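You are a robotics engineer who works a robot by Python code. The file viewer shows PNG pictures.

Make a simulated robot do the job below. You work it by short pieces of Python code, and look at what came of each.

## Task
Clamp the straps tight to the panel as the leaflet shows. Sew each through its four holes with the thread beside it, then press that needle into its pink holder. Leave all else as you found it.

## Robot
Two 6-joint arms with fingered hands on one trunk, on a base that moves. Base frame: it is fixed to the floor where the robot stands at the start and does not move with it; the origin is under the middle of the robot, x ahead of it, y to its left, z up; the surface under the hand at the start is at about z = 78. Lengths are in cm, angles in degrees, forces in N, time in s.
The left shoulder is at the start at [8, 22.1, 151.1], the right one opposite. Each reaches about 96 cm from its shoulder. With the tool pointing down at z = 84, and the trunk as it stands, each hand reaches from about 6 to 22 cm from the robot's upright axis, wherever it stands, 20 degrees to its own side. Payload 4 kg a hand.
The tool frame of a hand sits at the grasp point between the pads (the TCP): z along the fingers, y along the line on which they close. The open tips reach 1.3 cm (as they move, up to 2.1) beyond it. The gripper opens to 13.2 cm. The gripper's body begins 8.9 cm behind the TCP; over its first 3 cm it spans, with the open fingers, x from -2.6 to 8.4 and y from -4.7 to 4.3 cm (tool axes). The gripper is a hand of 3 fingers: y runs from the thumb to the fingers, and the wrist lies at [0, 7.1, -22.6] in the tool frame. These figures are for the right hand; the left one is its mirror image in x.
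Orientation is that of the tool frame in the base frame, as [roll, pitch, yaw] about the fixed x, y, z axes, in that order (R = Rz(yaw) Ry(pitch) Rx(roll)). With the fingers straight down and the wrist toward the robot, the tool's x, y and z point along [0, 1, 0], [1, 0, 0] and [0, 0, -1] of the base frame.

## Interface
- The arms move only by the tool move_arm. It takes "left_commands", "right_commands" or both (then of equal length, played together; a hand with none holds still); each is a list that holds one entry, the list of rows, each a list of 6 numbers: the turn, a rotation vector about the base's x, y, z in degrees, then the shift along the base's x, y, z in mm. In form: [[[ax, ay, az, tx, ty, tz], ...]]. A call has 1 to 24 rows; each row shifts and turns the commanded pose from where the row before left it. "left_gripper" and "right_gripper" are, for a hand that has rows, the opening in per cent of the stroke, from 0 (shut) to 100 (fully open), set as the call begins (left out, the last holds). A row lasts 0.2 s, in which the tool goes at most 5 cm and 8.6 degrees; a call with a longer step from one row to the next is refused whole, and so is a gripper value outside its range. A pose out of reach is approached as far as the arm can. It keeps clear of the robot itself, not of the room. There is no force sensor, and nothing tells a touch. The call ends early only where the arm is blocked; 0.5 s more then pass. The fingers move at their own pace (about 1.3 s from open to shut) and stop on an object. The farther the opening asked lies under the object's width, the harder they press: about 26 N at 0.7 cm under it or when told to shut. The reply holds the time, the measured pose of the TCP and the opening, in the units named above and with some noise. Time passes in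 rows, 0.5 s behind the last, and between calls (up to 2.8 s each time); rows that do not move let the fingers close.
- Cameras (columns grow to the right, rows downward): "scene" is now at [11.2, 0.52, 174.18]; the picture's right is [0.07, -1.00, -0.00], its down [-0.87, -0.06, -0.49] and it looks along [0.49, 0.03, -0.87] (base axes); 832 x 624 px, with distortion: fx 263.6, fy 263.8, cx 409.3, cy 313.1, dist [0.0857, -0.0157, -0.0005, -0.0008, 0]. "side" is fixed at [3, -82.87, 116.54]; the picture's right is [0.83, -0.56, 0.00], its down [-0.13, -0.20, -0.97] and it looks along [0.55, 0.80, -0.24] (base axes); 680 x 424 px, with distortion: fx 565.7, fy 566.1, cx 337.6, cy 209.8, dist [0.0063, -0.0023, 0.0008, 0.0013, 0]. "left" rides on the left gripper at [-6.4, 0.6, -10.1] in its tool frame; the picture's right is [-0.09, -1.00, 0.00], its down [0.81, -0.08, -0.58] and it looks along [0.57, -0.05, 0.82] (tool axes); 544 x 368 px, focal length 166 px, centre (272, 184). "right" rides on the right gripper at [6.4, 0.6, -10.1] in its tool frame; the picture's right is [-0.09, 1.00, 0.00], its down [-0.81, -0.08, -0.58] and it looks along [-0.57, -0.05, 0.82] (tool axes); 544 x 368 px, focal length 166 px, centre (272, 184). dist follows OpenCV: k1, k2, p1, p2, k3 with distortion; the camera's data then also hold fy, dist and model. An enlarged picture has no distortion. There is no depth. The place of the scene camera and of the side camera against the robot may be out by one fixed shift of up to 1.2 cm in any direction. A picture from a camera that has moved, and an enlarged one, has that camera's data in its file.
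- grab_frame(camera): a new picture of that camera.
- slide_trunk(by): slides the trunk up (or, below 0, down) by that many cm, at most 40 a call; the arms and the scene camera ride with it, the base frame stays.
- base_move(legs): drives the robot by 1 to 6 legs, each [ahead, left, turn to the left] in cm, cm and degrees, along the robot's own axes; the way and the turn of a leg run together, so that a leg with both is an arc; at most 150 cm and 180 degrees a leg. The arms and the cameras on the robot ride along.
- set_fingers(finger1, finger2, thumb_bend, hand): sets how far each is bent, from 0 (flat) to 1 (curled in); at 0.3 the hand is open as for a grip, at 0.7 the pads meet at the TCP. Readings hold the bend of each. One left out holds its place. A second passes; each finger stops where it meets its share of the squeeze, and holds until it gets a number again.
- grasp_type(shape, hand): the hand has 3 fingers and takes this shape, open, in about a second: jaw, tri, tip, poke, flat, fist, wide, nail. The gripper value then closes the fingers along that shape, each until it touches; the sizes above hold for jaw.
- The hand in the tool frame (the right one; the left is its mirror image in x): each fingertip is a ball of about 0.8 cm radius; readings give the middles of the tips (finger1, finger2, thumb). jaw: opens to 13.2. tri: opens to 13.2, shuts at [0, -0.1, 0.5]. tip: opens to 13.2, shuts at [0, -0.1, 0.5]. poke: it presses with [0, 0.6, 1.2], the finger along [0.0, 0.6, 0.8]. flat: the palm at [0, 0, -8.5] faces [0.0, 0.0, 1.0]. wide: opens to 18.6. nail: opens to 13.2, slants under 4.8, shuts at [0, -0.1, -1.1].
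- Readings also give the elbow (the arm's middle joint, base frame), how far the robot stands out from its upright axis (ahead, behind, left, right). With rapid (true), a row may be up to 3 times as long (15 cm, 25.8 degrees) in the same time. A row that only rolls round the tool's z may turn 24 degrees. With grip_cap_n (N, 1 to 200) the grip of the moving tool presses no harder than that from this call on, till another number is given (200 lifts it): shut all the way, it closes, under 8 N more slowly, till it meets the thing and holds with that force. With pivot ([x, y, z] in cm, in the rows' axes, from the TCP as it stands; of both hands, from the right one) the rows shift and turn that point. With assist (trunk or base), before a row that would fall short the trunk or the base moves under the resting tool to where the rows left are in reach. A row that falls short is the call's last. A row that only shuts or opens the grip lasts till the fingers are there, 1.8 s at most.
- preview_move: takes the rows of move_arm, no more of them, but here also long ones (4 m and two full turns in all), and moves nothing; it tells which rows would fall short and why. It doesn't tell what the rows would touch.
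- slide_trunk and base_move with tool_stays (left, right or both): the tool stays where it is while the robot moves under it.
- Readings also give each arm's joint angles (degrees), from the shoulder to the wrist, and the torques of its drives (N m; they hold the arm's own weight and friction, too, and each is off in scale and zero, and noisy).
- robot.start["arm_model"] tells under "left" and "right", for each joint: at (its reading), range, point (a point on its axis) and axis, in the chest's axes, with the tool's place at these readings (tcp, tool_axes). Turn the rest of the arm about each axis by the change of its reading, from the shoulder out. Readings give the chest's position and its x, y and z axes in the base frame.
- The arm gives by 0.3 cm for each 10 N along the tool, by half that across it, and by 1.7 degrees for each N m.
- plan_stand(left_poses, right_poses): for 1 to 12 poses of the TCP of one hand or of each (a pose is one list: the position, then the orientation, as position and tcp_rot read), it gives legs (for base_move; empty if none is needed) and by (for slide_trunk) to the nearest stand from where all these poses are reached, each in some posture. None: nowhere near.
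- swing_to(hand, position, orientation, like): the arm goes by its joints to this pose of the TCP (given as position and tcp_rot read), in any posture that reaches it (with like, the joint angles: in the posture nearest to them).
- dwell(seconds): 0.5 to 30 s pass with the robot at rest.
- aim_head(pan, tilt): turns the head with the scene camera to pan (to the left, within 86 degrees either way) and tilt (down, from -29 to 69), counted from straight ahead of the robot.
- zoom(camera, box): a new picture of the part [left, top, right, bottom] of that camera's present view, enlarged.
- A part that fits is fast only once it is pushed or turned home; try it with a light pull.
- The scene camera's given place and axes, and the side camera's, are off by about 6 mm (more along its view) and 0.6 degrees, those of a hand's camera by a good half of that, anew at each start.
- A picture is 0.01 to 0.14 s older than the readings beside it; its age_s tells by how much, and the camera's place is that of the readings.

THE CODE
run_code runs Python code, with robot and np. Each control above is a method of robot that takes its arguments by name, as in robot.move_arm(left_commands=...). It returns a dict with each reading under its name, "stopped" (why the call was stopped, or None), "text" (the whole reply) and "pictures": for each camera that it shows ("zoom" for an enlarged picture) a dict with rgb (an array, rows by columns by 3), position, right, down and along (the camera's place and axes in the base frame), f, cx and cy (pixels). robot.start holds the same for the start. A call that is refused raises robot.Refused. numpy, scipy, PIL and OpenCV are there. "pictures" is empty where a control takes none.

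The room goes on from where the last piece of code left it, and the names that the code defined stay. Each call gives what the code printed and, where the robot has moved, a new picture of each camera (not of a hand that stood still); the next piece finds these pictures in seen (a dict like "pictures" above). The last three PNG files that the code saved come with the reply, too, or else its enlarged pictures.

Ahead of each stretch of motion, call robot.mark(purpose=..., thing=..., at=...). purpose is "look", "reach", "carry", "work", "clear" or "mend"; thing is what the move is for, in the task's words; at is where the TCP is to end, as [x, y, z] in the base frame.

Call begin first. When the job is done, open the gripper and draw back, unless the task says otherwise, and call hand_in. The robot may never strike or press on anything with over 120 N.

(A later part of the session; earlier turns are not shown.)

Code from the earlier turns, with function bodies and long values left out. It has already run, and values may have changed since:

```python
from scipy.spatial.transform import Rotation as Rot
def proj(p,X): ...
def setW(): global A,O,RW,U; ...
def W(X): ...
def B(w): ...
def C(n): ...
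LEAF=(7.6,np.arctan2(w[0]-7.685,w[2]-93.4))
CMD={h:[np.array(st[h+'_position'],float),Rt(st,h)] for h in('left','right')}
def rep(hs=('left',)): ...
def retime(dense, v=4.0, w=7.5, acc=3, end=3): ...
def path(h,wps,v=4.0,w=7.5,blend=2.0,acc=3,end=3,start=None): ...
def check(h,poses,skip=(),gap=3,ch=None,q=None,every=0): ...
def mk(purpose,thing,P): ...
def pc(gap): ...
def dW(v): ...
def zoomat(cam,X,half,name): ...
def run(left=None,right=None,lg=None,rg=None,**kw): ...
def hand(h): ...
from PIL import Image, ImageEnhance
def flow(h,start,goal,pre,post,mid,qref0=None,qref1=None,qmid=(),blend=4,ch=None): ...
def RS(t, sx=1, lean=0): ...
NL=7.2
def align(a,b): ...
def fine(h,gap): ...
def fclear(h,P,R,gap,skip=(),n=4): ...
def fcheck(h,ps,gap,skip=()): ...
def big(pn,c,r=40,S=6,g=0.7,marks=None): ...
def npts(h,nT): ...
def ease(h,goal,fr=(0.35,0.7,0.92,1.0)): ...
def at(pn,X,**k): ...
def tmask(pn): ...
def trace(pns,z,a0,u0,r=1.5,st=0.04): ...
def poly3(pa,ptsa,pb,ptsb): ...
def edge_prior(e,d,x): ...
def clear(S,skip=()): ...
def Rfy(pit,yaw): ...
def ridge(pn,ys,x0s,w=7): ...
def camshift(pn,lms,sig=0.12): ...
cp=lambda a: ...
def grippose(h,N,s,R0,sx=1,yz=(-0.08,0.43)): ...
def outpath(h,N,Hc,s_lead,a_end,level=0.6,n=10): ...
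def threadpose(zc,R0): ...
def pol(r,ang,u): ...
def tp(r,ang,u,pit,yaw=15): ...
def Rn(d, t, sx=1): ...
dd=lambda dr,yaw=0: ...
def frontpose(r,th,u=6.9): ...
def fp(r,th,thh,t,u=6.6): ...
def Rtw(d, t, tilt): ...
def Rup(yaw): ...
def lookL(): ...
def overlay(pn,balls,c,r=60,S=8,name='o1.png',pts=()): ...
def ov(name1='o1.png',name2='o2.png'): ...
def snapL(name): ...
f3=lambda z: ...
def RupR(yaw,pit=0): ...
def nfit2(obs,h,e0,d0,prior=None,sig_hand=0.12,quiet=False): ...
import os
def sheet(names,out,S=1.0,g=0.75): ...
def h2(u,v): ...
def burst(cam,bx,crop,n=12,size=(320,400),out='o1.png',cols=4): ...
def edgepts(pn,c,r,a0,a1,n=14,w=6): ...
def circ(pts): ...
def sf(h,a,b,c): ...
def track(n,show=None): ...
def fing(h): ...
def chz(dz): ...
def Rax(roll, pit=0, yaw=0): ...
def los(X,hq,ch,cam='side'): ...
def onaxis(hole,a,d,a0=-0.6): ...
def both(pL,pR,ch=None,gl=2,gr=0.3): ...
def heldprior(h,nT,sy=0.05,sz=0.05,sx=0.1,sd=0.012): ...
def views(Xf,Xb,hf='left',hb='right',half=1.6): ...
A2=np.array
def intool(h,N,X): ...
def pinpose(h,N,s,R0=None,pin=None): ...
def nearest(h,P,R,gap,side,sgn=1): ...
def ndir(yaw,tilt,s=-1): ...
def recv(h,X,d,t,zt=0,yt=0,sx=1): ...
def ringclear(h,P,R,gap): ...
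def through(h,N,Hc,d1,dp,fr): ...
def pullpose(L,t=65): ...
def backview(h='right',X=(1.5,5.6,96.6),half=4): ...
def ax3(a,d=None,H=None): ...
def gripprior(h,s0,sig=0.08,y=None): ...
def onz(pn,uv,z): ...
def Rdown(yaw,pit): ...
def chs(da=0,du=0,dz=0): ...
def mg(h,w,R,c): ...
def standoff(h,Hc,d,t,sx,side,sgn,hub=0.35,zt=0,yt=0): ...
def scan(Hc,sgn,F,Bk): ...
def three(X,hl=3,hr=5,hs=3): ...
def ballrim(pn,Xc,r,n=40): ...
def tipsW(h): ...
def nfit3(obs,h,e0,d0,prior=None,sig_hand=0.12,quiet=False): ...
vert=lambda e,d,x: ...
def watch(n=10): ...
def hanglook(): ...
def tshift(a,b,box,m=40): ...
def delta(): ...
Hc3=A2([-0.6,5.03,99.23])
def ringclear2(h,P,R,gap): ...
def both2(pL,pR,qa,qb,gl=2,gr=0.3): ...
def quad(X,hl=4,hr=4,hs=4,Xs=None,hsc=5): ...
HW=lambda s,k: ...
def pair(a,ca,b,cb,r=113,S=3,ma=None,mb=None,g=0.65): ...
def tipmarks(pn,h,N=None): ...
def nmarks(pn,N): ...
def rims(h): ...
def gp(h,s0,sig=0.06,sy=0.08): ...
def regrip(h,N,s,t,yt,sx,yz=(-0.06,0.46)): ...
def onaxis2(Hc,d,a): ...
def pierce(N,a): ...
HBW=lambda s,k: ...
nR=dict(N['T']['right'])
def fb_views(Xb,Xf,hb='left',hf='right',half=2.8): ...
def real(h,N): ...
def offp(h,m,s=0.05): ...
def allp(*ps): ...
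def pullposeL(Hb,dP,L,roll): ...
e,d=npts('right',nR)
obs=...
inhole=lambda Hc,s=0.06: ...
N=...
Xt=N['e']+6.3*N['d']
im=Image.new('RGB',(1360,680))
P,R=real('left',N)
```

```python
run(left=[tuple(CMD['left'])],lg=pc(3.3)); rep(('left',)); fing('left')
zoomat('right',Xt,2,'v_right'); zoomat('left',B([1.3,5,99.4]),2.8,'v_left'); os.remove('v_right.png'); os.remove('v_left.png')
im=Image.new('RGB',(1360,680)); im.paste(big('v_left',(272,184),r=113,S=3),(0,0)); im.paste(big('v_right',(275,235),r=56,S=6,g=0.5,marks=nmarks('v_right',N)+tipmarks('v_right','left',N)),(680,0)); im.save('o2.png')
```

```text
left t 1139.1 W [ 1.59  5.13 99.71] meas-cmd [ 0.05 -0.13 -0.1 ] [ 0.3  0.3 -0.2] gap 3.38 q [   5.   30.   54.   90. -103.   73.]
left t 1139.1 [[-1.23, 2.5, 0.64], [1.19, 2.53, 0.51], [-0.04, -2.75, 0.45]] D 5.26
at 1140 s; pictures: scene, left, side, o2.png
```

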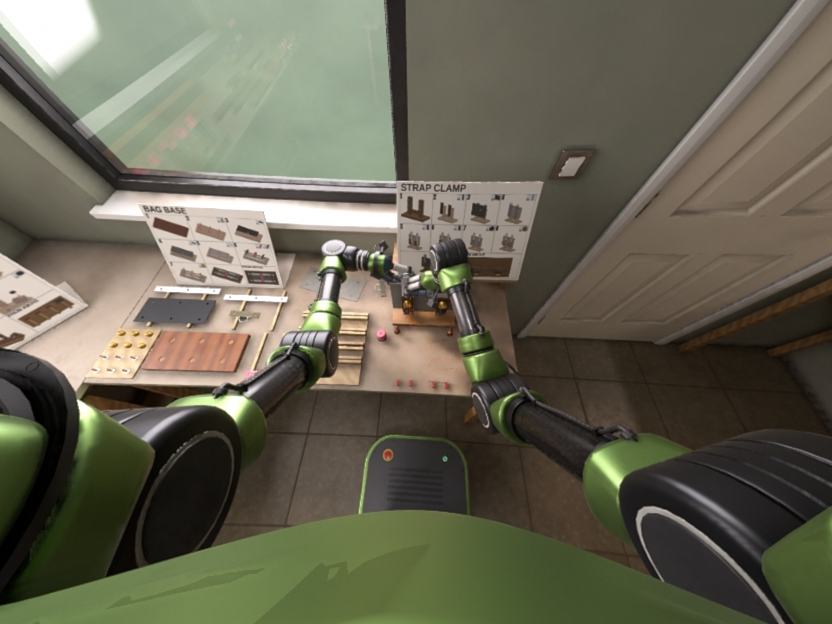

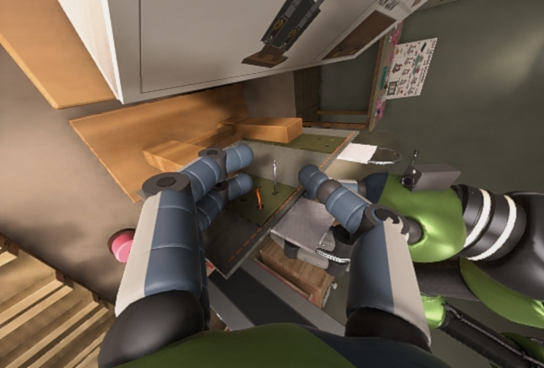

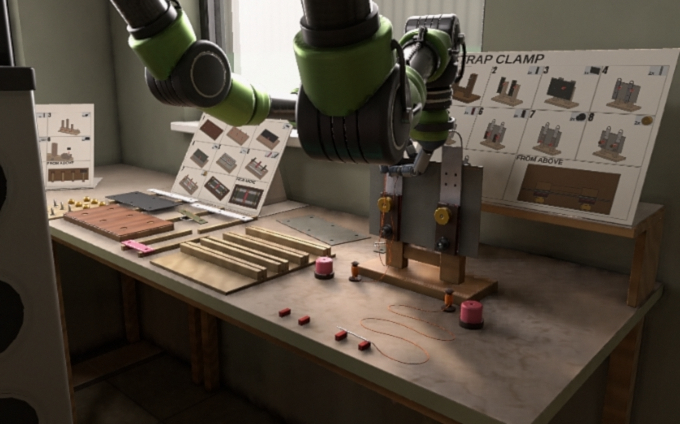

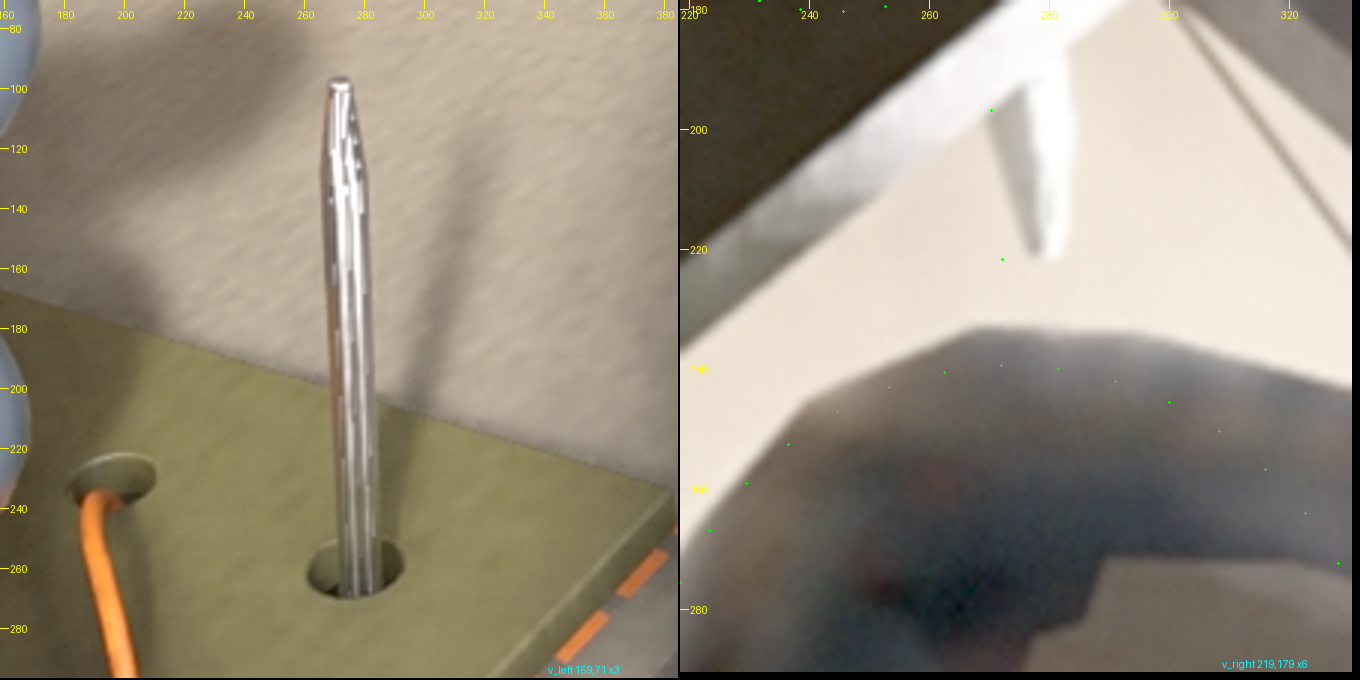

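```python
big('v_right',(270,285),r=80,S=5,g=0.5,marks=tipmarks('v_right','left',N)).save('o2.png')
```

```text
at 1140 s; pictures: o2.png
```

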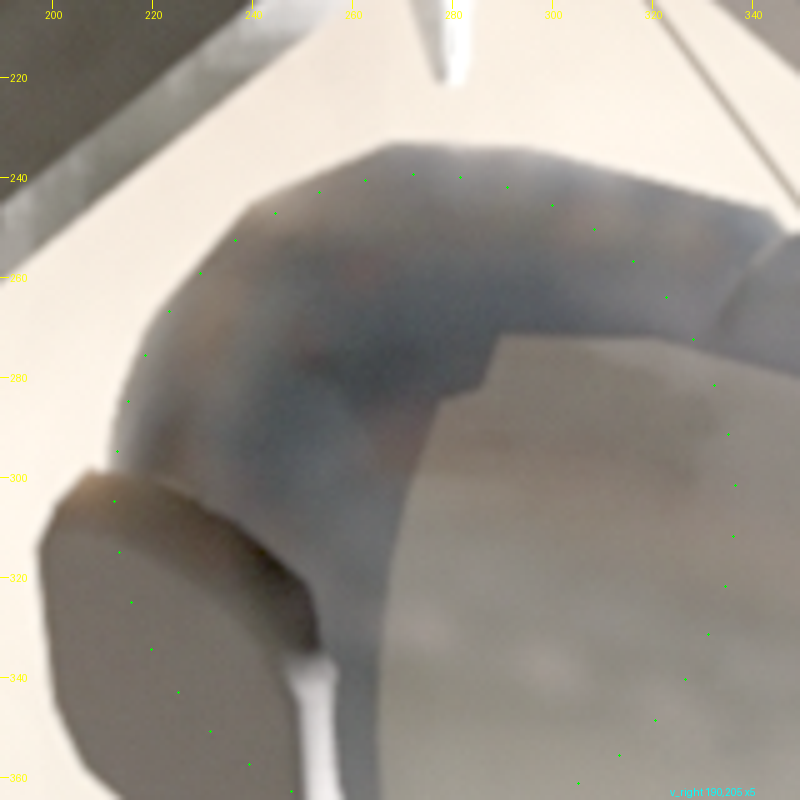

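```python
fc,fb,th=rims('left')
obs=[('v_left','tip',(271.5,96),1.5),('v_left','on',(278,245),1.2),('v_left','on',(273.5,140),1.2),('v_left',HBW('L','ui'),(277,260),1),('v_left',HBW('L','li'),(196,230),1.2),('k_right','on',(276.5,242),1.5),('k_right',HW('L','ui'),(270.5,238.5),1.5),('v_right','tip',(279.3,221.5),1.2)]
obs+=[('v_right',th,p,2) for p in((211.5,297),(219,269),(239,245),(266,233))]
N=nfit3(obs,['right','left'],N['e'],N['d'],allp(heldprior('right',nR,sx=0.15,sy=0.15,sz=0.12,sd=0.1),offp('left',[0,-0.04,-0.01],0.1),offp('right',[-0.08,0.12,0.1],0.1),inhole(Hc3,0.1))); print(pierce(N,-1.0),pierce(N,-0.2))
```

```text
eye [-4.22  5.06 98.87] tip [ 2.93  4.99 99.71] dir [0.993, -0.01, 0.117] 
  offs L [ 0.05 -0.06  0.01] R [-0.04 -0.03  0.05] side [0. 0. 0.] scene [0. 0. 0.] 
  res [ 0.1  0.2  0.4  0.1  0.1 -1.1  0.5  0.9 -0.2  0.1 -0.3 -0.1  0.1 -0.4 -0.1  0.1  0.1 -0.4  0.8 -0.7  0.   0.5  0.6  0.5 -0.2  0.2  0.4 -1.5 -0.5
 -0.   0.6]
   right tool: s at thumb 1.28 (from tip 5.92) y,z there [-0.02  0.32] dir [-0.999, 0.01, 0.046] sd [0.05 0.04 0.06]
   left tool: s at thumb 5.91 (from tip 1.29) y,z there [0.1  0.22] dir [-0.989, 0.138, -0.047] sd [0.02 0.01 0.02]
[-1.    5.03 99.25] [-0.2   5.02 99.34]
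at 1140 s; pictures: none, as the robot has not moved
```

```python
nR=dict(N['T']['right']); d3=ndir(-4,7.5,1)
pR=through('right',N,Hc3,d3,0.06,[0.3,0.6,0.85,1.0])
tipN=Hc3+d3*((2.93+0.6)/0.993+0.06); Nn={'e':B(tipN-NL*d3),'d':dW(d3),'off':N['off']}
dc=CMD['left'][0]-real('left',N)[0]; dcR=CMD['right'][0]-real('right',N)[0]
for yt in(3,4,5):
    Pg,Rg=regrip('left',Nn,NL-1.27,52,yt,-1,yz=(-0.06,0.48)); print(yt,nearest('left',Pg-dc,Rg,0,1),ringclear2('left',Pg-dc,Rg,3.3)[0],W(Pg))
print(nearest('right',pR[-1][0]-dcR,pR[-1][1],-0.6,-1),nearest('right',*real('right',N),-0.6,-1),ringclear2('right',pR[-1][0]-dcR,pR[-1][1],0))
```

```text
3 (0.01, 'hub') (0.14, 'thumb') [ 1.65  5.43 99.81]
4 (0.05, 'hub') (0.06, 'thumb') [ 1.65  5.42 99.82]
5 (0.09, 'hub') (-0.02, 'thumb') [ 1.65  5.42 99.82]
(-0.19, 'hub') (-0.09, 'hub') [(-0.24, 'hub'), (1.15, 'palm')]
at 1140 s; pictures: none, as the robot has not moved
```

```python
pR=through('right',N,Hc3,d3,0.03,[0.3,0.6,0.85,1.0]); Pg,Rg=regrip('left',Nn,NL-1.3,52,4,-1,yz=(-0.06,0.48))
run(left=ease('left',(Pg,Rg)),right=pR); rep(('left','right')); fing('right')
e,d=npts('right',nR); Xt=e+6.3*d
def tipviews(Xt,Xb):
    zoomat('right',Xt,2,'v_right'); zoomat('left',B(Xb),2.8,'v_left'); os.remove('v_right.png'); os.remove('v_left.png')
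    im=Image.new('RGB',(1360,680)); im.paste(big('v_left',(272,184),r=113,S=3),(0,0)); im.paste(big('v_right',(265,250),r=68,S=5,g=0.5),(680,0)); im.save('o2.png')
tipviews(Xt,[1.3,5,99.4])
```

```text
left t 1140.7 W [ 1.57  5.45 99.7 ] meas-cmd [-0.04  0.02 -0.11] [ 0.3  0.  -0.3] gap 3.31 q [   5.   30.   55.   90. -102.   74.]
right t 1140.7 W [-3.03  5.03 99.18] meas-cmd [0.   0.05 0.03] [-0.1  0.1  0. ] gap 0.0 q [ -21.   18.   93.   -2. -102.  -64.]
right t 1140.7 [[1.14, 0.51, 0.46], [-1.25, 0.42, 0.48], [0.04, -0.48, 0.21]] D 0.94
at 1141 s; pictures: scene, side, o2.png
```

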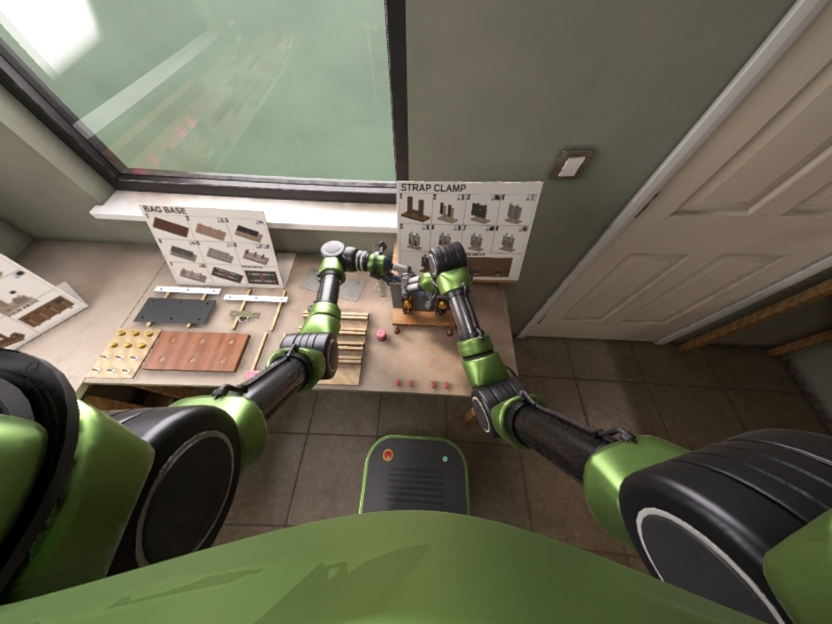

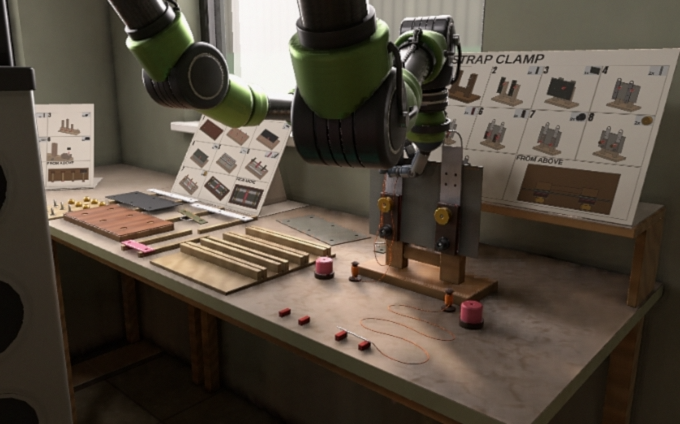

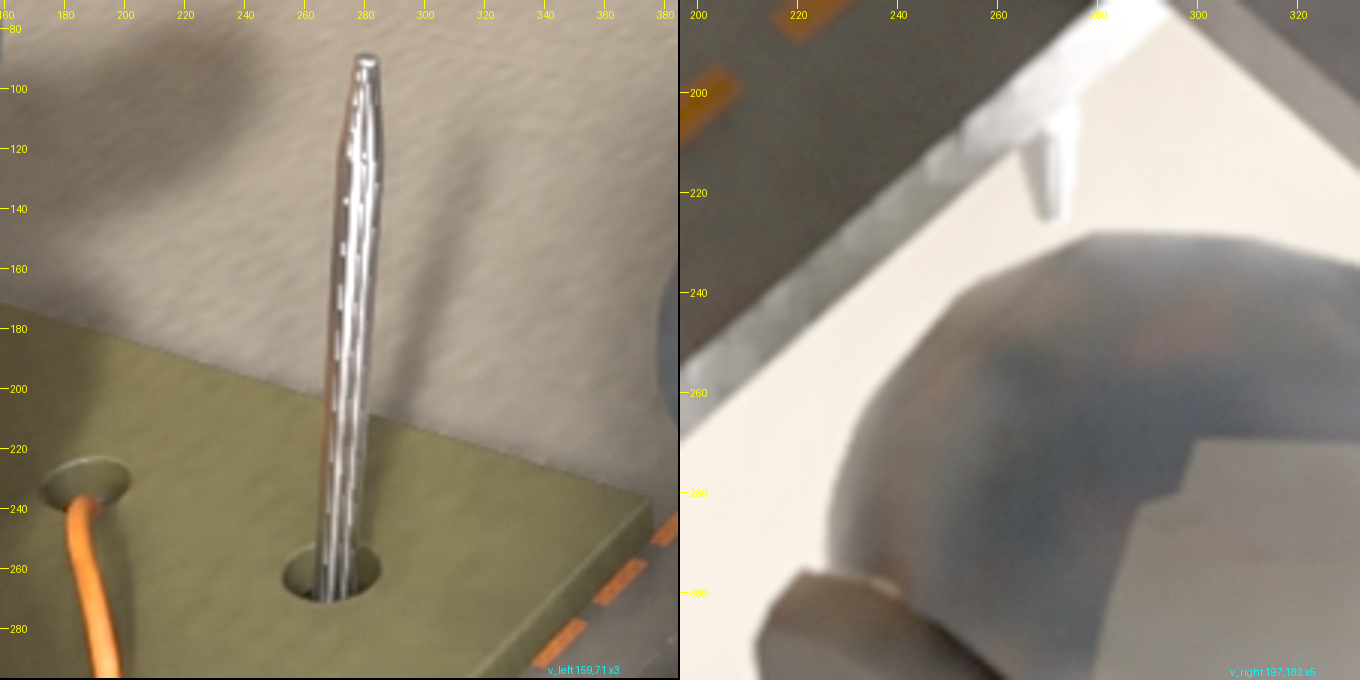

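```python
fc,fb,th=rims('left')
obs=[('v_left','tip',(281,88.5),1.5),('v_left','on',(271.5,245),1.2),('v_left','on',(278,140),1.2),('v_left',HBW('L','ui'),(269,261.5),1),('v_left',HBW('L','li'),(187,231.5),1.2),('v_right','tip',(270,225.5),1.2)]
obs+=[('v_right',th,p,2) for p in((225.8,290),(233,263),(252.5,240),(279,228))]
N=nfit3(obs,['right','left'],e,d,allp(heldprior('right',nR,sx=0.1,sy=0.07,sz=0.07,sd=0.03),offp('left',[0.03,-0.05,0],0.07),offp('right',[-0.05,0.05,0.07],0.1),inhole(Hc3,0.07))); print(pierce(N,-1.0),pierce(N,-0.2))
print(nearest('left',*real('left',N),0,1))
```

```text
eye [-4.21  5.35 98.78] tip [ 2.9   4.67 99.7 ] dir [0.987, -0.094, 0.129] 
  offs L [ 0.03 -0.14  0.07] R [0.01 0.01 0.05] side [0. 0. 0.] scene [0. 0. 0.] 
  res [ 0.1 -0.2 -0.1 -0.   0.1 -0.9  0.7  0.8  0.1 -0.3 -0.4  0.1  0.2  0.5 -0.2 -0.2  0.2 -0.  -0.6 -0.5 -0.  -1.2  1.   0.6 -0.4 -0.2 -0.4  0.3]
   right tool: s at thumb 1.25 (from tip 5.95) y,z there [-0.02  0.35] dir [-0.999, -0.008, 0.032] sd [0.05 0.07 0.05]
   left tool: s at thumb 5.89 (from tip 1.31) y,z there [-0.11  0.54] dir [-0.998, 0.061, 0.022] sd [0.02 0.01 0.03]
[-1.    5.04 99.2 ] [-0.2   4.97 99.3 ]
(-0.04, 'hub')
at 1141 s; pictures: none, as the robot has not moved
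```

```python
P,R=CMD['left']; h0=hand('left')[0]
run(left=[(P+R@[0,-0.06,0.06],R)],lg=pc(1.6)); mv=R.T@(hand('left')[0]-h0); print(mv.round(2))
zoomat('left',B([1.3,5,99.4]),2.8,'v_left'); os.remove('v_left.png'); big('v_left',(272,184),r=113,S=3).save('o1.png')
if 0.42<0.54-mv[2]<0.53:
    run(left=[tuple(CMD['left'])],lg=0,grip_cap_n=5); fing('left'); fing('right'); rep(('left','right'))
    fb_views([1.3,5,99.4],[-2,5.1,99.1])
```

```text
[-0.04 -0.03  0.05]
left t 1147.7 [[-1.18, 0.65, 0.59], [1.22, 0.58, 0.71], [-0.03, -0.82, 0.52]] D 1.44
right t 1147.7 [[1.14, 0.51, 0.46], [-1.25, 0.42, 0.48], [0.04, -0.48, 0.21]] D 0.94
left t 1147.7 W [ 1.62  5.4  99.7 ] meas-cmd [ 0.01  0.06 -0.12] [ 0.3 -0.2 -0.3] gap 0.0 q [   5.   30.   55.   90. -102.   74.]
right t 1147.7 W [-3.02  5.04 99.18] meas-cmd [0.01 0.06 0.03] [-0.1  0.1 -0.1] gap 0.0 q [ -21.   18.   93.   -2. -102.  -64.]
at 1148 s; pictures: scene, left, side, o1.png, o2.png
```

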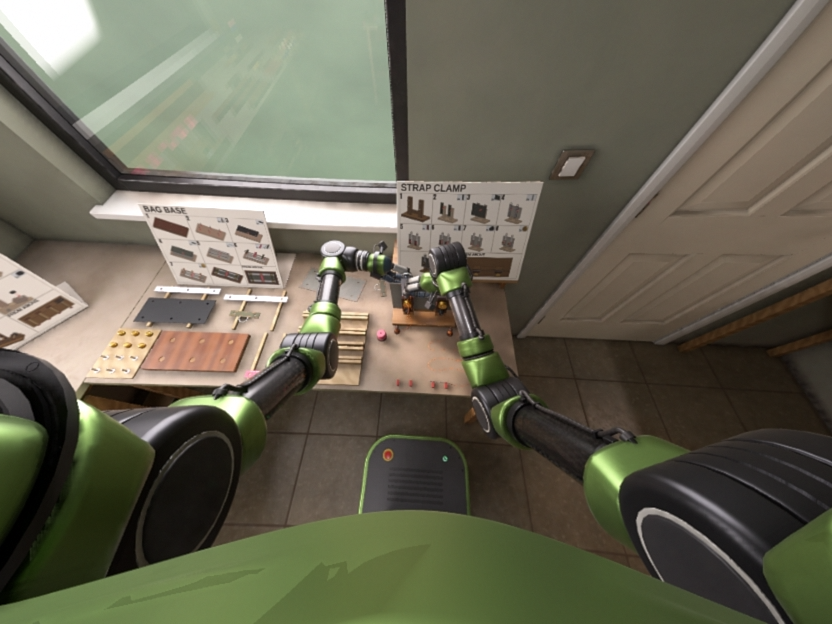

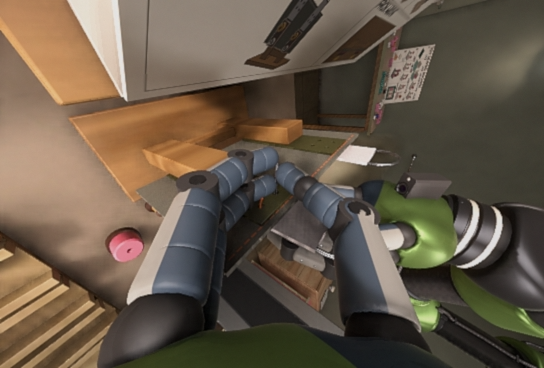

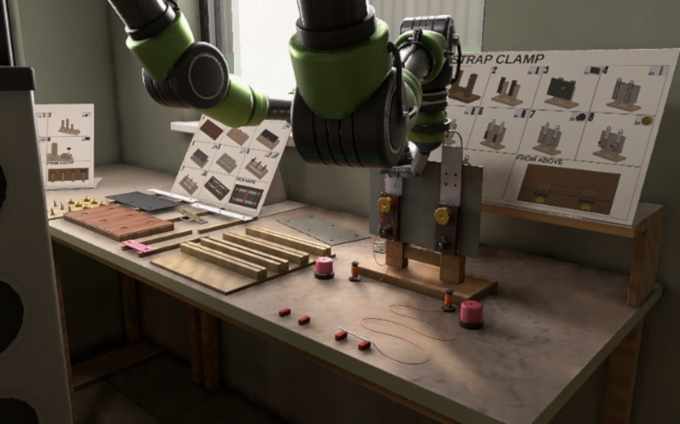

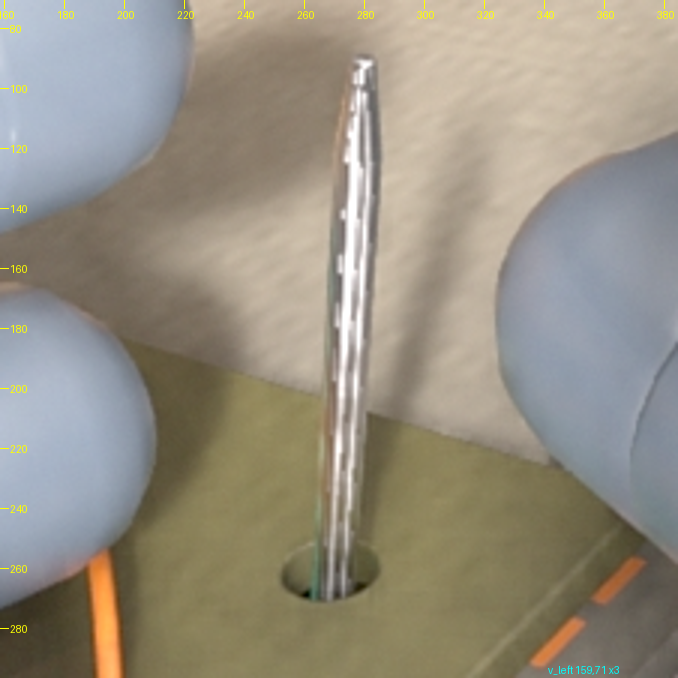

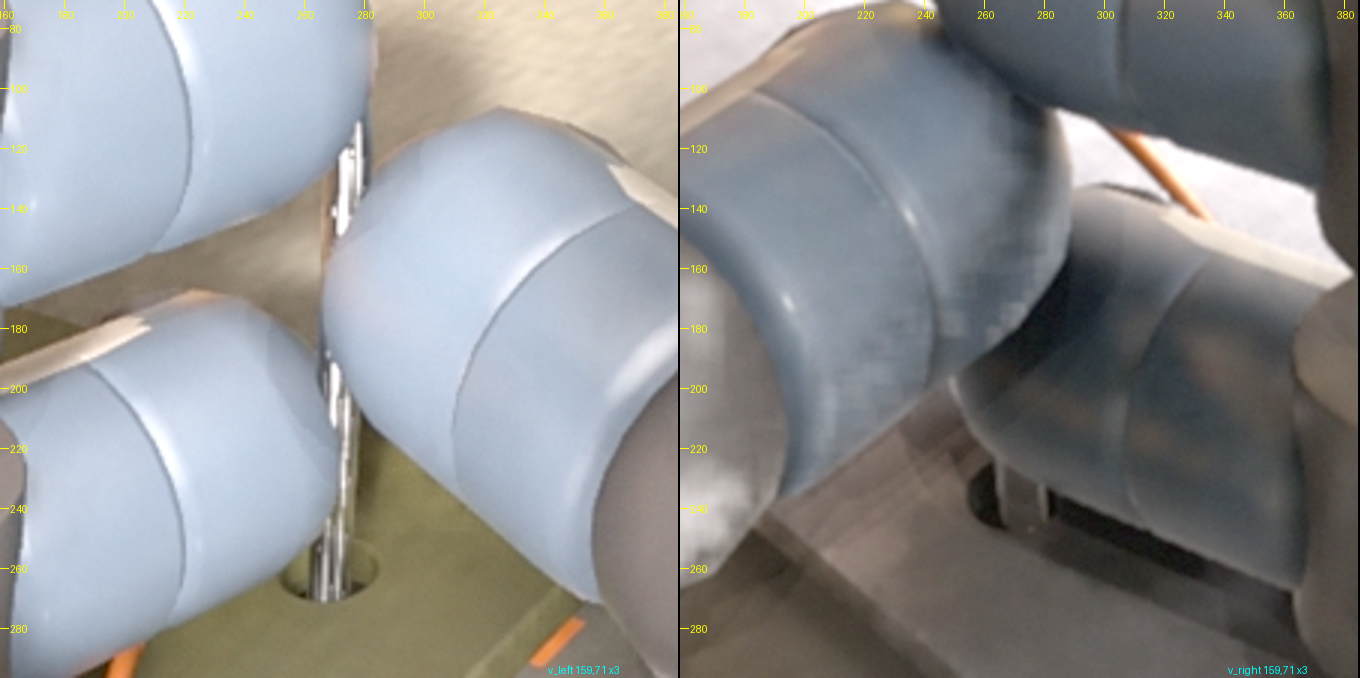

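```python
P,R=CMD['left']; Pr,Rr=real('left',N); N['off']={'left':N['off']['left'],'right':N['off']['right']}
nL={'eT':Rr.T@(N['e']-Pr),'dT':Rr.T@N['d']}
dX=ndir(-2.5,5,1); fr=np.r_[0.02,0.06,0.12,np.linspace(0.19,0.93,11),0.98,1.0]
pull1=through('left',N,Hc3,dX,4.9,fr)
P,R=CMD['right']; Pu=P-R[:,2]*7+dW([-1.5,0,0])
pR=[(P,R)]*2+path('right',[(P-R[:,2]*2+dW([-0.5,0,0]),R),(Pu,R)],v=1.5,acc=2,end=3)
pL=[tuple(CMD['left'])]*4+pull1
check('left',pL,gap=0); fcheck('left',pL[6:],0); check('right',pR,gap=2.5); print([ringclear2('right',p,r,2.5) for p,r in pR[1:]]); print(W(pL[-1][0]))
```

```text
left 20 rows; ikerr 0.0 joint margin (np.float64(13.2), 3, array([   5.,   31.,   53.,   91., -102.,   73.])) max step 2 end q [  5.  42.  34.  90. -99.  67.] 
   clear [(-0.1, 'sL', 'finger', 0), (-0.0, 'gL', 'tip', 0), (0.2, 'leaflet', 'cam', 18), (0.2, 'pan', 'tip', 0)]
  fine left [(0.4, 'gL', 'hub', 0), (0.6, 'pan', 'hub', 0), (0.6, 'sL', 'thumb', 0), (1.1, 'leaflet', 'cam', 12), (2.8, 'postL', 'hub', 0)]
right 9 rows; ikerr 0.0 joint margin (np.float64(2.7), 8, array([ -16.,   15.,  106.,   -1., -112.,  -68.])) max step 3 end q [ -16.   15.  106.   -1. -112.  -68.] 
   clear [(-0.1, 'sL', 'tip', 0), (0.2, 'pan', 'tip', 0), (0.5, 'gL', 'tip', 0), (3.2, 'sR', 'finger', 5)]
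[[(-0.06, 'hub'), (1.23, 'palm')], [(0.15, 'hub'), (1.31, 'box')], [(0.68, 'hub'), (1.68, 'box')], [(1.2, 'hub'), (2.4, 'box')], [(1.7, 'hub'), (3.35, 'thumb')], [(2.36, 'hub'), (3.85, 'thumb')], [(2.97, 'fing'), (4.11, 'thumb')], [(3.26, 'fing'), (4.23, 'thumb')]]
[  6.49   5.27 100.13]
at 1148 s; pictures: none, as the robot has not moved
```

```python
Ql=lambda dg:Rot.from_rotvec(dW([0,-dg,0]),degrees=True).as_matrix()
pR=[(P,R)]*2+path('right',[(P-R[:,2]*2+dW([-0.5,0,0]),Ql(2)@R),(Pu,Ql(10)@R)],v=1.5,acc=2,end=3); check('right',pR,gap=2.5)
mk('work','left thread',pL[-1][0]); run(left=pL,right=pR,rg=pc(2.5)); fing('left'); rep(('left','right'))
e,d=npts('left',nL); quad(e+1*d,4,6,13,B([-3,4,91]))
```

```text
right 9 rows; ikerr 0.0 joint margin (np.float64(11.7), 4, array([ -19.,   15.,  102.,   -3., -103.,  -66.])) max step 4 end q [ -18.   10.  112.   -5. -103.  -68.] 
   clear [(-0.1, 'sL', 'tip', 0), (0.2, 'pan', 'tip', 0), (0.5, 'gL', 'tip', 0), (3.1, 'sR', 'finger', 5)]
left t 1152.8 [[-1.2, 0.74, 0.49], [1.22, 0.58, 0.71], [-0.03, -0.82, 0.52]] D 1.48
left t 1152.8 W [  6.52   5.2  100.05] meas-cmd [ 0.03 -0.07 -0.08] [ 0.1  0.3 -0.2] gap 0.0 q [  5.  40.  37.  90. -99.  69.]
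right t 1152.8 W [ -5.77   0.38 104.22] meas-cmd [ 0.11 -0.01 -0.03] [ 0.  -0.1 -0.1] gap 2.38 q [ -18.    9.  113.   -5. -103.  -68.]
at 1153 s; pictures: scene, right, left, side, o1.png
```

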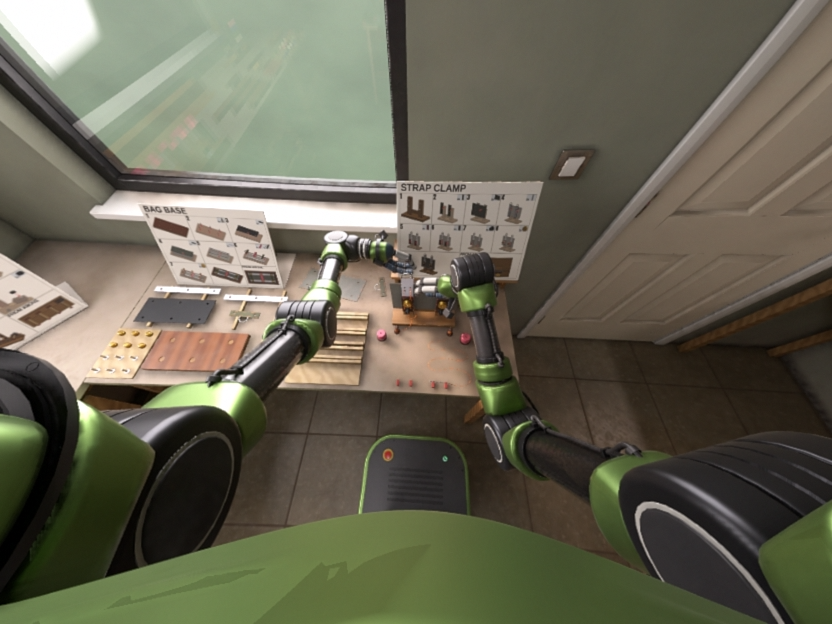

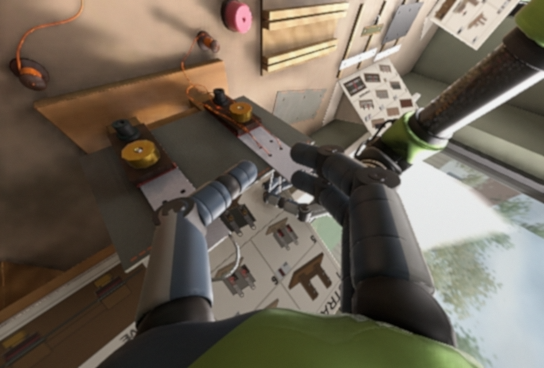

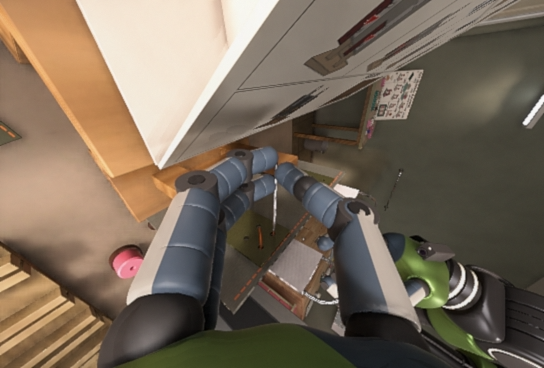

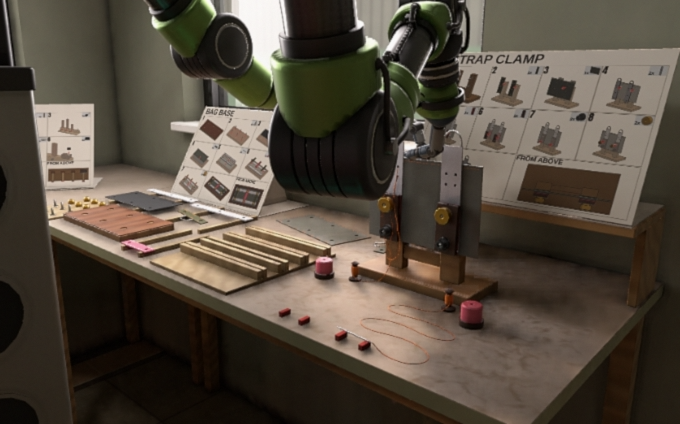

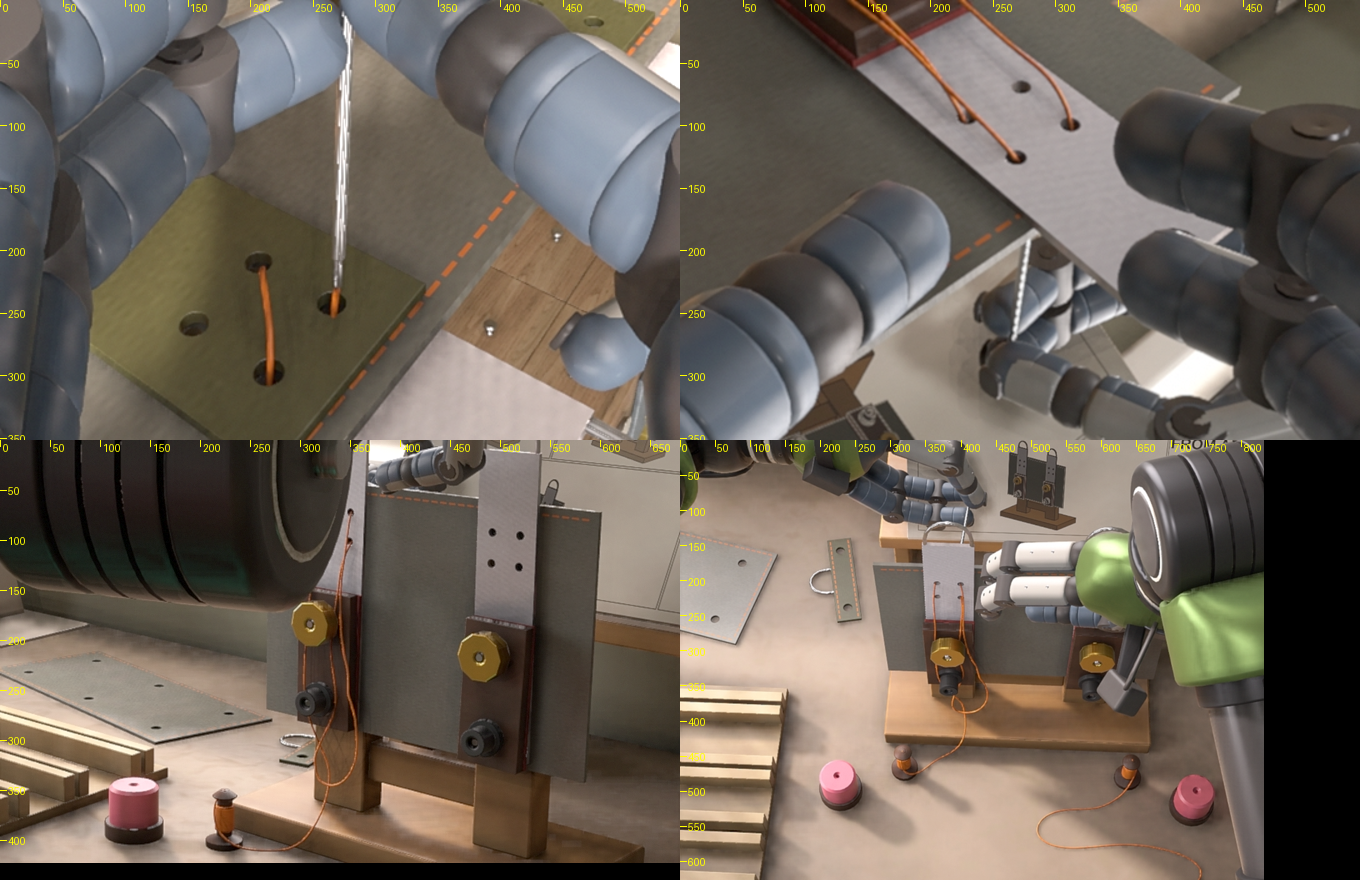

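```python
zoomat('side',B([-3,4,85]),3.5,'v_side'); zoomat('right',B([-3,4,85]),6,'v_right'); zoomat('scene',B([-3,4,85]),3,'v_scene')
for n in('v_side','v_right','v_scene'): os.remove(n+'.png')
im=Image.new('RGB',(1360,680)); im.paste(big('v_side',(340,211),r=170,S=2),(0,0)); im.paste(big('v_scene',(416,305),r=85,S=4),(680,0)); im.save('o2.png'); big('v_right',(272,184),r=170,S=2).save('o1.png')
```

```text
at 1153 s; pictures: o2.png, o1.png
```

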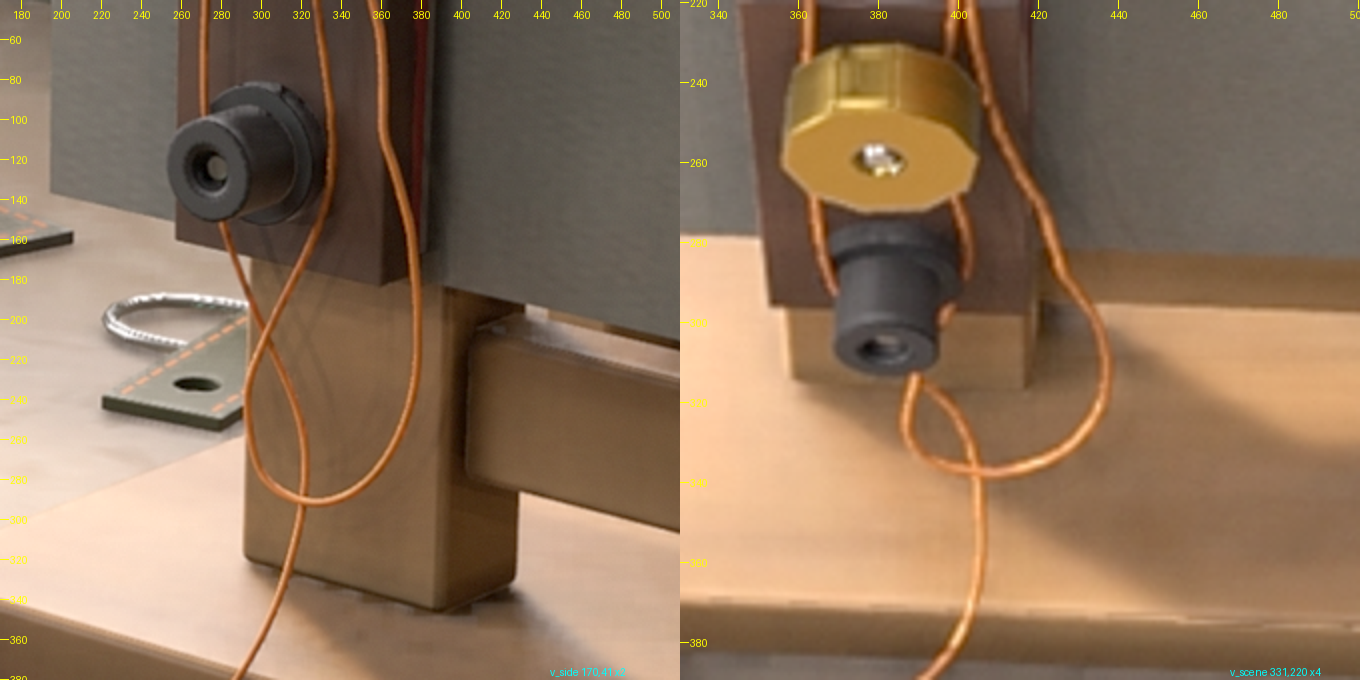

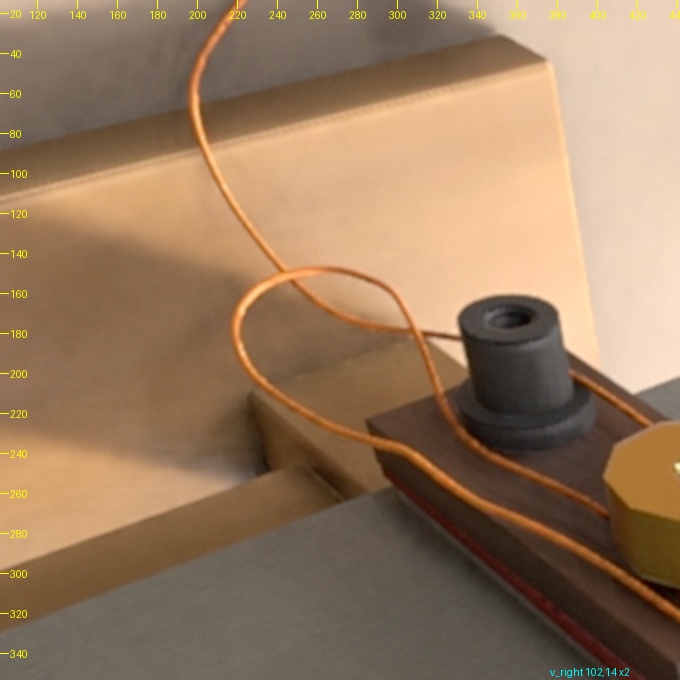

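```python
def leafclear(h,P,R,gap):
    X,r,t=fine(h,gap); Pw=W(P+X@R.T); n=(LEAF[0]+(Pw[:,2]-93.4)*np.tan(LEAF[1])-Pw[:,0])*np.cos(LEAF[1]); du=np.maximum(0,Pw[:,1]-10.3); dz=np.maximum(0,93-Pw[:,2])
    d=np.where((du>0)|(dz>0),np.sqrt(n**2+du**2+dz**2),n)-r; i=d.argmin(); return round(float(d[i]),1),t[i]
def pullpath(h,nT,Hb,d0,dP,Ls,L0,Lturn,roll=0,R0=None):
    R0=CMD[h][1] if R0 is None else R0; out=[]; dc=CMD[h][0]-hand(h)[0]
    for L in Ls:
        k=np.clip((L-L0)/(Lturn-L0),0,1); k=np.sin(k*np.pi/2); d=A2(d0)*(1-k)+A2(dP)*k; d/=np.linalg.norm(d)
        R=Rot.from_rotvec(dW(d)*np.radians(roll*np.clip((L-L0)/(20-L0),0,1))).as_matrix()@align(R0@nT['dT'],dW(d))@R0
        out.append((B(Hb+d*L)-R@nT['eT']+dc,R))
    return out
dP=ndir(62,25,1); d0=RW.T@npts('left',nL)[1]; e0=W(npts('left',nL)[0]); print(e0,d0)
Hb=e0-d0*(e0[0]+0.2)/d0[0]; L0=np.linalg.norm(e0-Hb); print(Hb,L0)
dn=pullpath('left',nL,Hb,d0,dP,np.linspace(L0,26,200),L0,11,roll=10)
pL=retime(dn,1.5,4.0,acc=4,end=4); check('left',pL,gap=0,skip=('leaflet',),every=4); print([leafclear('left',p,r,0)[0] for p,r in pL]); print([round(float(np.linalg.norm(W(p+r@nL['eT'])-Hb)),1) for p,r in pL])
Pw_,Rw_=B([6.5,2,110]),RS(-15,1)
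dn=flow('right',tuple(CMD['right']),(Pw_,Rw_),dW([-0.5,0,3]),dW([-1,0,0.5]),[B([-5,-1,111.5]),B([1,0,112])],qref1=[-14,36,74,54,-95,100],qmid=[A2([-14,18,95,25,-95,15.])],blend=4)
pR=retime(dn,3,8); check('right',pR,gap=1.6,every=4); print([min(ringclear2('right',p,r,1.6))[0] for p,r in pR]); both(pL,pR,gl=0,gr=1.6)
```

```text
[ 0.58  5.01 99.32] [ 1.   -0.04  0.08]
[-0.2   5.04 99.25] 0.7806519391085585
   0 [  6.6   5.4 100.2] [  5.  41.  36.  90. -98.  68.] [(0.2, 'leaflet', 'cam'), (4.8, 'postL', 'tip')]
   4 [  7.7   6.9 101.1] [  6.  30.  55.  93. -88.  71.] [(1.5, 'leaflet', 'tip'), (5.3, 'sL', 'finger')]
   8 [  8.1   9.4 102.3] [  8.  20.  72.  95. -76.  70.] [(1.8, 'leaflet', 'tip'), (5.4, 'sL', 'finger')]
   12 [  7.6  12.3 103.6] [  8.  10.  84.  97. -62.  65.] [(3.1, 'leaflet', 'tip'), (5.8, 'sL', 'finger')]
   16 [  6.5  16.1 105.3] [  8.   2.  93. 102. -48.  57.] [(5.7, 'leaflet', 'tip'), (7.6, 'sL', 'finger')]
   20 [  7.7  21.  107.8] [ 12.   3.  97.  97. -46.  63.] [(12.8, 'sL', 'finger'), (13.0, 'pan', 'tip')]
   24 [ 10.1  25.6 110.2] [ 16.   9.  96.  90. -49.  72.] [(12.2, 'sill', 'tip'), (13.3, 'wall', 'tip')]
   28 [ 12.5  29.9 112.5] [ 20.  15.  92.  89. -53.  75.] [(11.0, 'wall', 'tip'), (11.9, 'sill', 'tip')]
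left 31 rows; ikerr 0.0 joint margin (np.float64(17.0), 0, array([  5.,  41.,  36.,  90., -98.,  68.])) max step 6 end q [ 21.  16.  91.  89. -54.  75.] 
   clear [(0.2, 'leaflet', 'cam', 0), (4.8, 'postL', 'tip', 0), (4.9, 'gL', 'tip', 0), (5.2, 'pan', 'finger', 2)]
[1.1, 1.0, 0.9, 0.9, 1.0, 1.1, 1.3, 1.6, 1.7, 1.9, 2.4, 3.1, 4.0, 4.7, 5.5, 6.3, 7.3, 8.5, 9.5, 10.3, 11.1, 12.1, 13.0, 14.0, 15.0, 16.0, 17.0, 18.0, 18.8, 19.3, 19.6]
[0.9, 1.1, 1.5, 1.9, 2.3, 2.7, 3.1, 3.5, 3.9, 4.3, 4.7, 5.1, 5.6, 6.1, 6.7, 7.4, 8.3, 9.5, 10.8, 12.3, 13.7, 15.2, 16.7, 18.1, 19.6, 21.0, 22.5, 23.9, 25.0, 25.7, 26.1]
   0 [ -6.    0.4 105.2] [ -18.   10.  113.   -5. -104.  -68.] [(3.5, 'sL', 'tip'), (4.0, 'sR', 'tip')]
   4 [ -6.2   0.1 109.2] [ -16.    9.  120.    4. -110.  -46.] [(5.0, 'sL', 'tip'), (5.1, 'sR', 'tip')]
   8 [ -4.8  -0.7 111. ] [ -14.    8.  121.   16. -111.  -13.] [(4.8, 'sR', 'tip'), (5.7, 'sL', 'tip')]
   12 [ -2.5  -0.6 111.7] [ -15.   11.  119.   25. -110.   21.] [(4.6, 'sL', 'tip'), (4.6, 'sR', 'tip')]
   16 [ -0.1  -0.1 111.8] [ -16.   18.  112.   34. -108.   54.] [(3.9, 'sL', 'tip'), (4.3, 'sR', 'tip')]
   20 [  2.2   0.7 111.6] [ -14.   26.  101.   43. -104.   84.] [(4.1, 'sL', 'tip'), (4.6, 'sR', 'tip')]
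   24 [  4.5   1.7 110.9] [-12.  36.  84.  51. -98. 108.] [(5.4, 'sL', 'tip'), (5.4, 'sR', 'tip')]
right 28 rows; ikerr 0.0 joint margin (np.float64(4.3), 8, array([ -14.,    8.,  121.,   16., -111.,  -13.])) max step 9 end q [-10.  42.  71.  54. -95. 114.] 
   clear [(3.5, 'sL', 'tip', 0), (4.0, 'sR', 'tip', 0), (4.8, 'pan', 'tip', 0), (6.3, 'leaflet', 'cam', 27)]
[3.66, 4.35, 4.73, 5.16, 5.58, 5.68, 5.66, 5.6, 5.51, 5.43, 5.38, 5.37, 5.27, 5.14, 4.93, 4.74, 4.61, 4.55, 4.56, 4.63, 4.75, 4.91, 5.13, 5.4, 5.57, 5.8, 6.03, 6.46]
arms [(np.float64(9.5), 'finger', 'tip', 0), (np.float64(10.1), 'finger', 'tip', 1), (np.float64(10.4), 'finger', 'tip', 2)] [9.5, 10.1, 10.4, 10.7, 11.0, 11.4, 11.7, 12.0, 11.9, 11.7, 11.6, 11.5, 11.5, 11.7, 12.0, 12.1, 12.4, 12.7, 13.2, 13.8, 14.3, 14.7, 15.1, 15.7, 16.4, 17.3, 18.4, 19.6, 20.5, 21.2, 21.5]
at 1153 s; pictures: none, as the robot has not moved
```

```python
dn=pullpath('left',nL,Hb,d0,dP,np.linspace(L0,26,200),L0,11.5,roll=10); pL=retime(dn,1.5,5.5,acc=3,end=4); print(min(leafclear('left',p,r,0) for p,r in pL),len(pL))
dn=flow('right',tuple(CMD['right']),(Pw_,Rw_),dW([-0.5,0,3]),dW([-1,0,0.5]),[B([-5,-1,111]),B([1,0,111.5])],qref1=[-14,36,74,54,-95,100],qmid=[A2([-14,16,93,25,-86,15.])],blend=4)
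pR=retime(dn,3,8.3); check('right',pR,gap=1.6); print(min(min(ringclear2('right',p,r,1.6)) for p,r in pR))
mk('work','left thread',pL[-1][0]); run(left=pL,right=pR,rg=pc(1.6)); fing('left'); rep(('left','right'))
def pullviews(hp,nT,Xf=(-2,5,95),Xb=(0,5.6,98.5),ho='right'):
    e,d=npts(hp,nT); zoomat(hp,e,4.5,'v_'+hp); zoomat(ho,B(Xb),4,'v_'+ho); zoomat('side',B(Xf),6,'v_side'); zoomat('scene',B(Xf),5,'v_scene')
    for n in('v_left','v_right','v_side','v_scene'): os.remove(n+'.png')
    sheet(['v_left','v_right','v_side','v_scene'],'o1.png')
pullviews('left',nL)
```

```text
(0.9, 'hub') 26
right 27 rows; ikerr 0.0 joint margin (np.float64(7.2), 1, array([ -18.,   11.,  115.,   -5., -108.,  -68.])) max step 9 end q [-10.  42.  71.  54. -95. 114.] 
   clear [(3.4, 'sL', 'tip', 16), (3.9, 'sR', 'tip', 14), (4.8, 'pan', 'tip', 0), (6.3, 'leaflet', 'cam', 26)]
(3.67, 'fing')
left t 1160.1 [[-1.2, 0.74, 0.49], [1.22, 0.58, 0.71], [-0.03, -0.82, 0.52]] D 1.48
left t 1160.1 W [ 12.8   30.82 113.01] meas-cmd [-0.13  0.01  0.  ] [ 0.1  0.  -0.1] gap 0.0 q [ 21.  16.  92.  89. -54.  76.]
right t 1160.1 W [  6.75   2.09 109.89] meas-cmd [ 0.25  0.09 -0.11] [-0.1 -0.   0. ] gap 1.45 q [-11.  41.  72.  54. -95. 115.]
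at 1160 s; pictures: scene, right, left, side, o1.png
```

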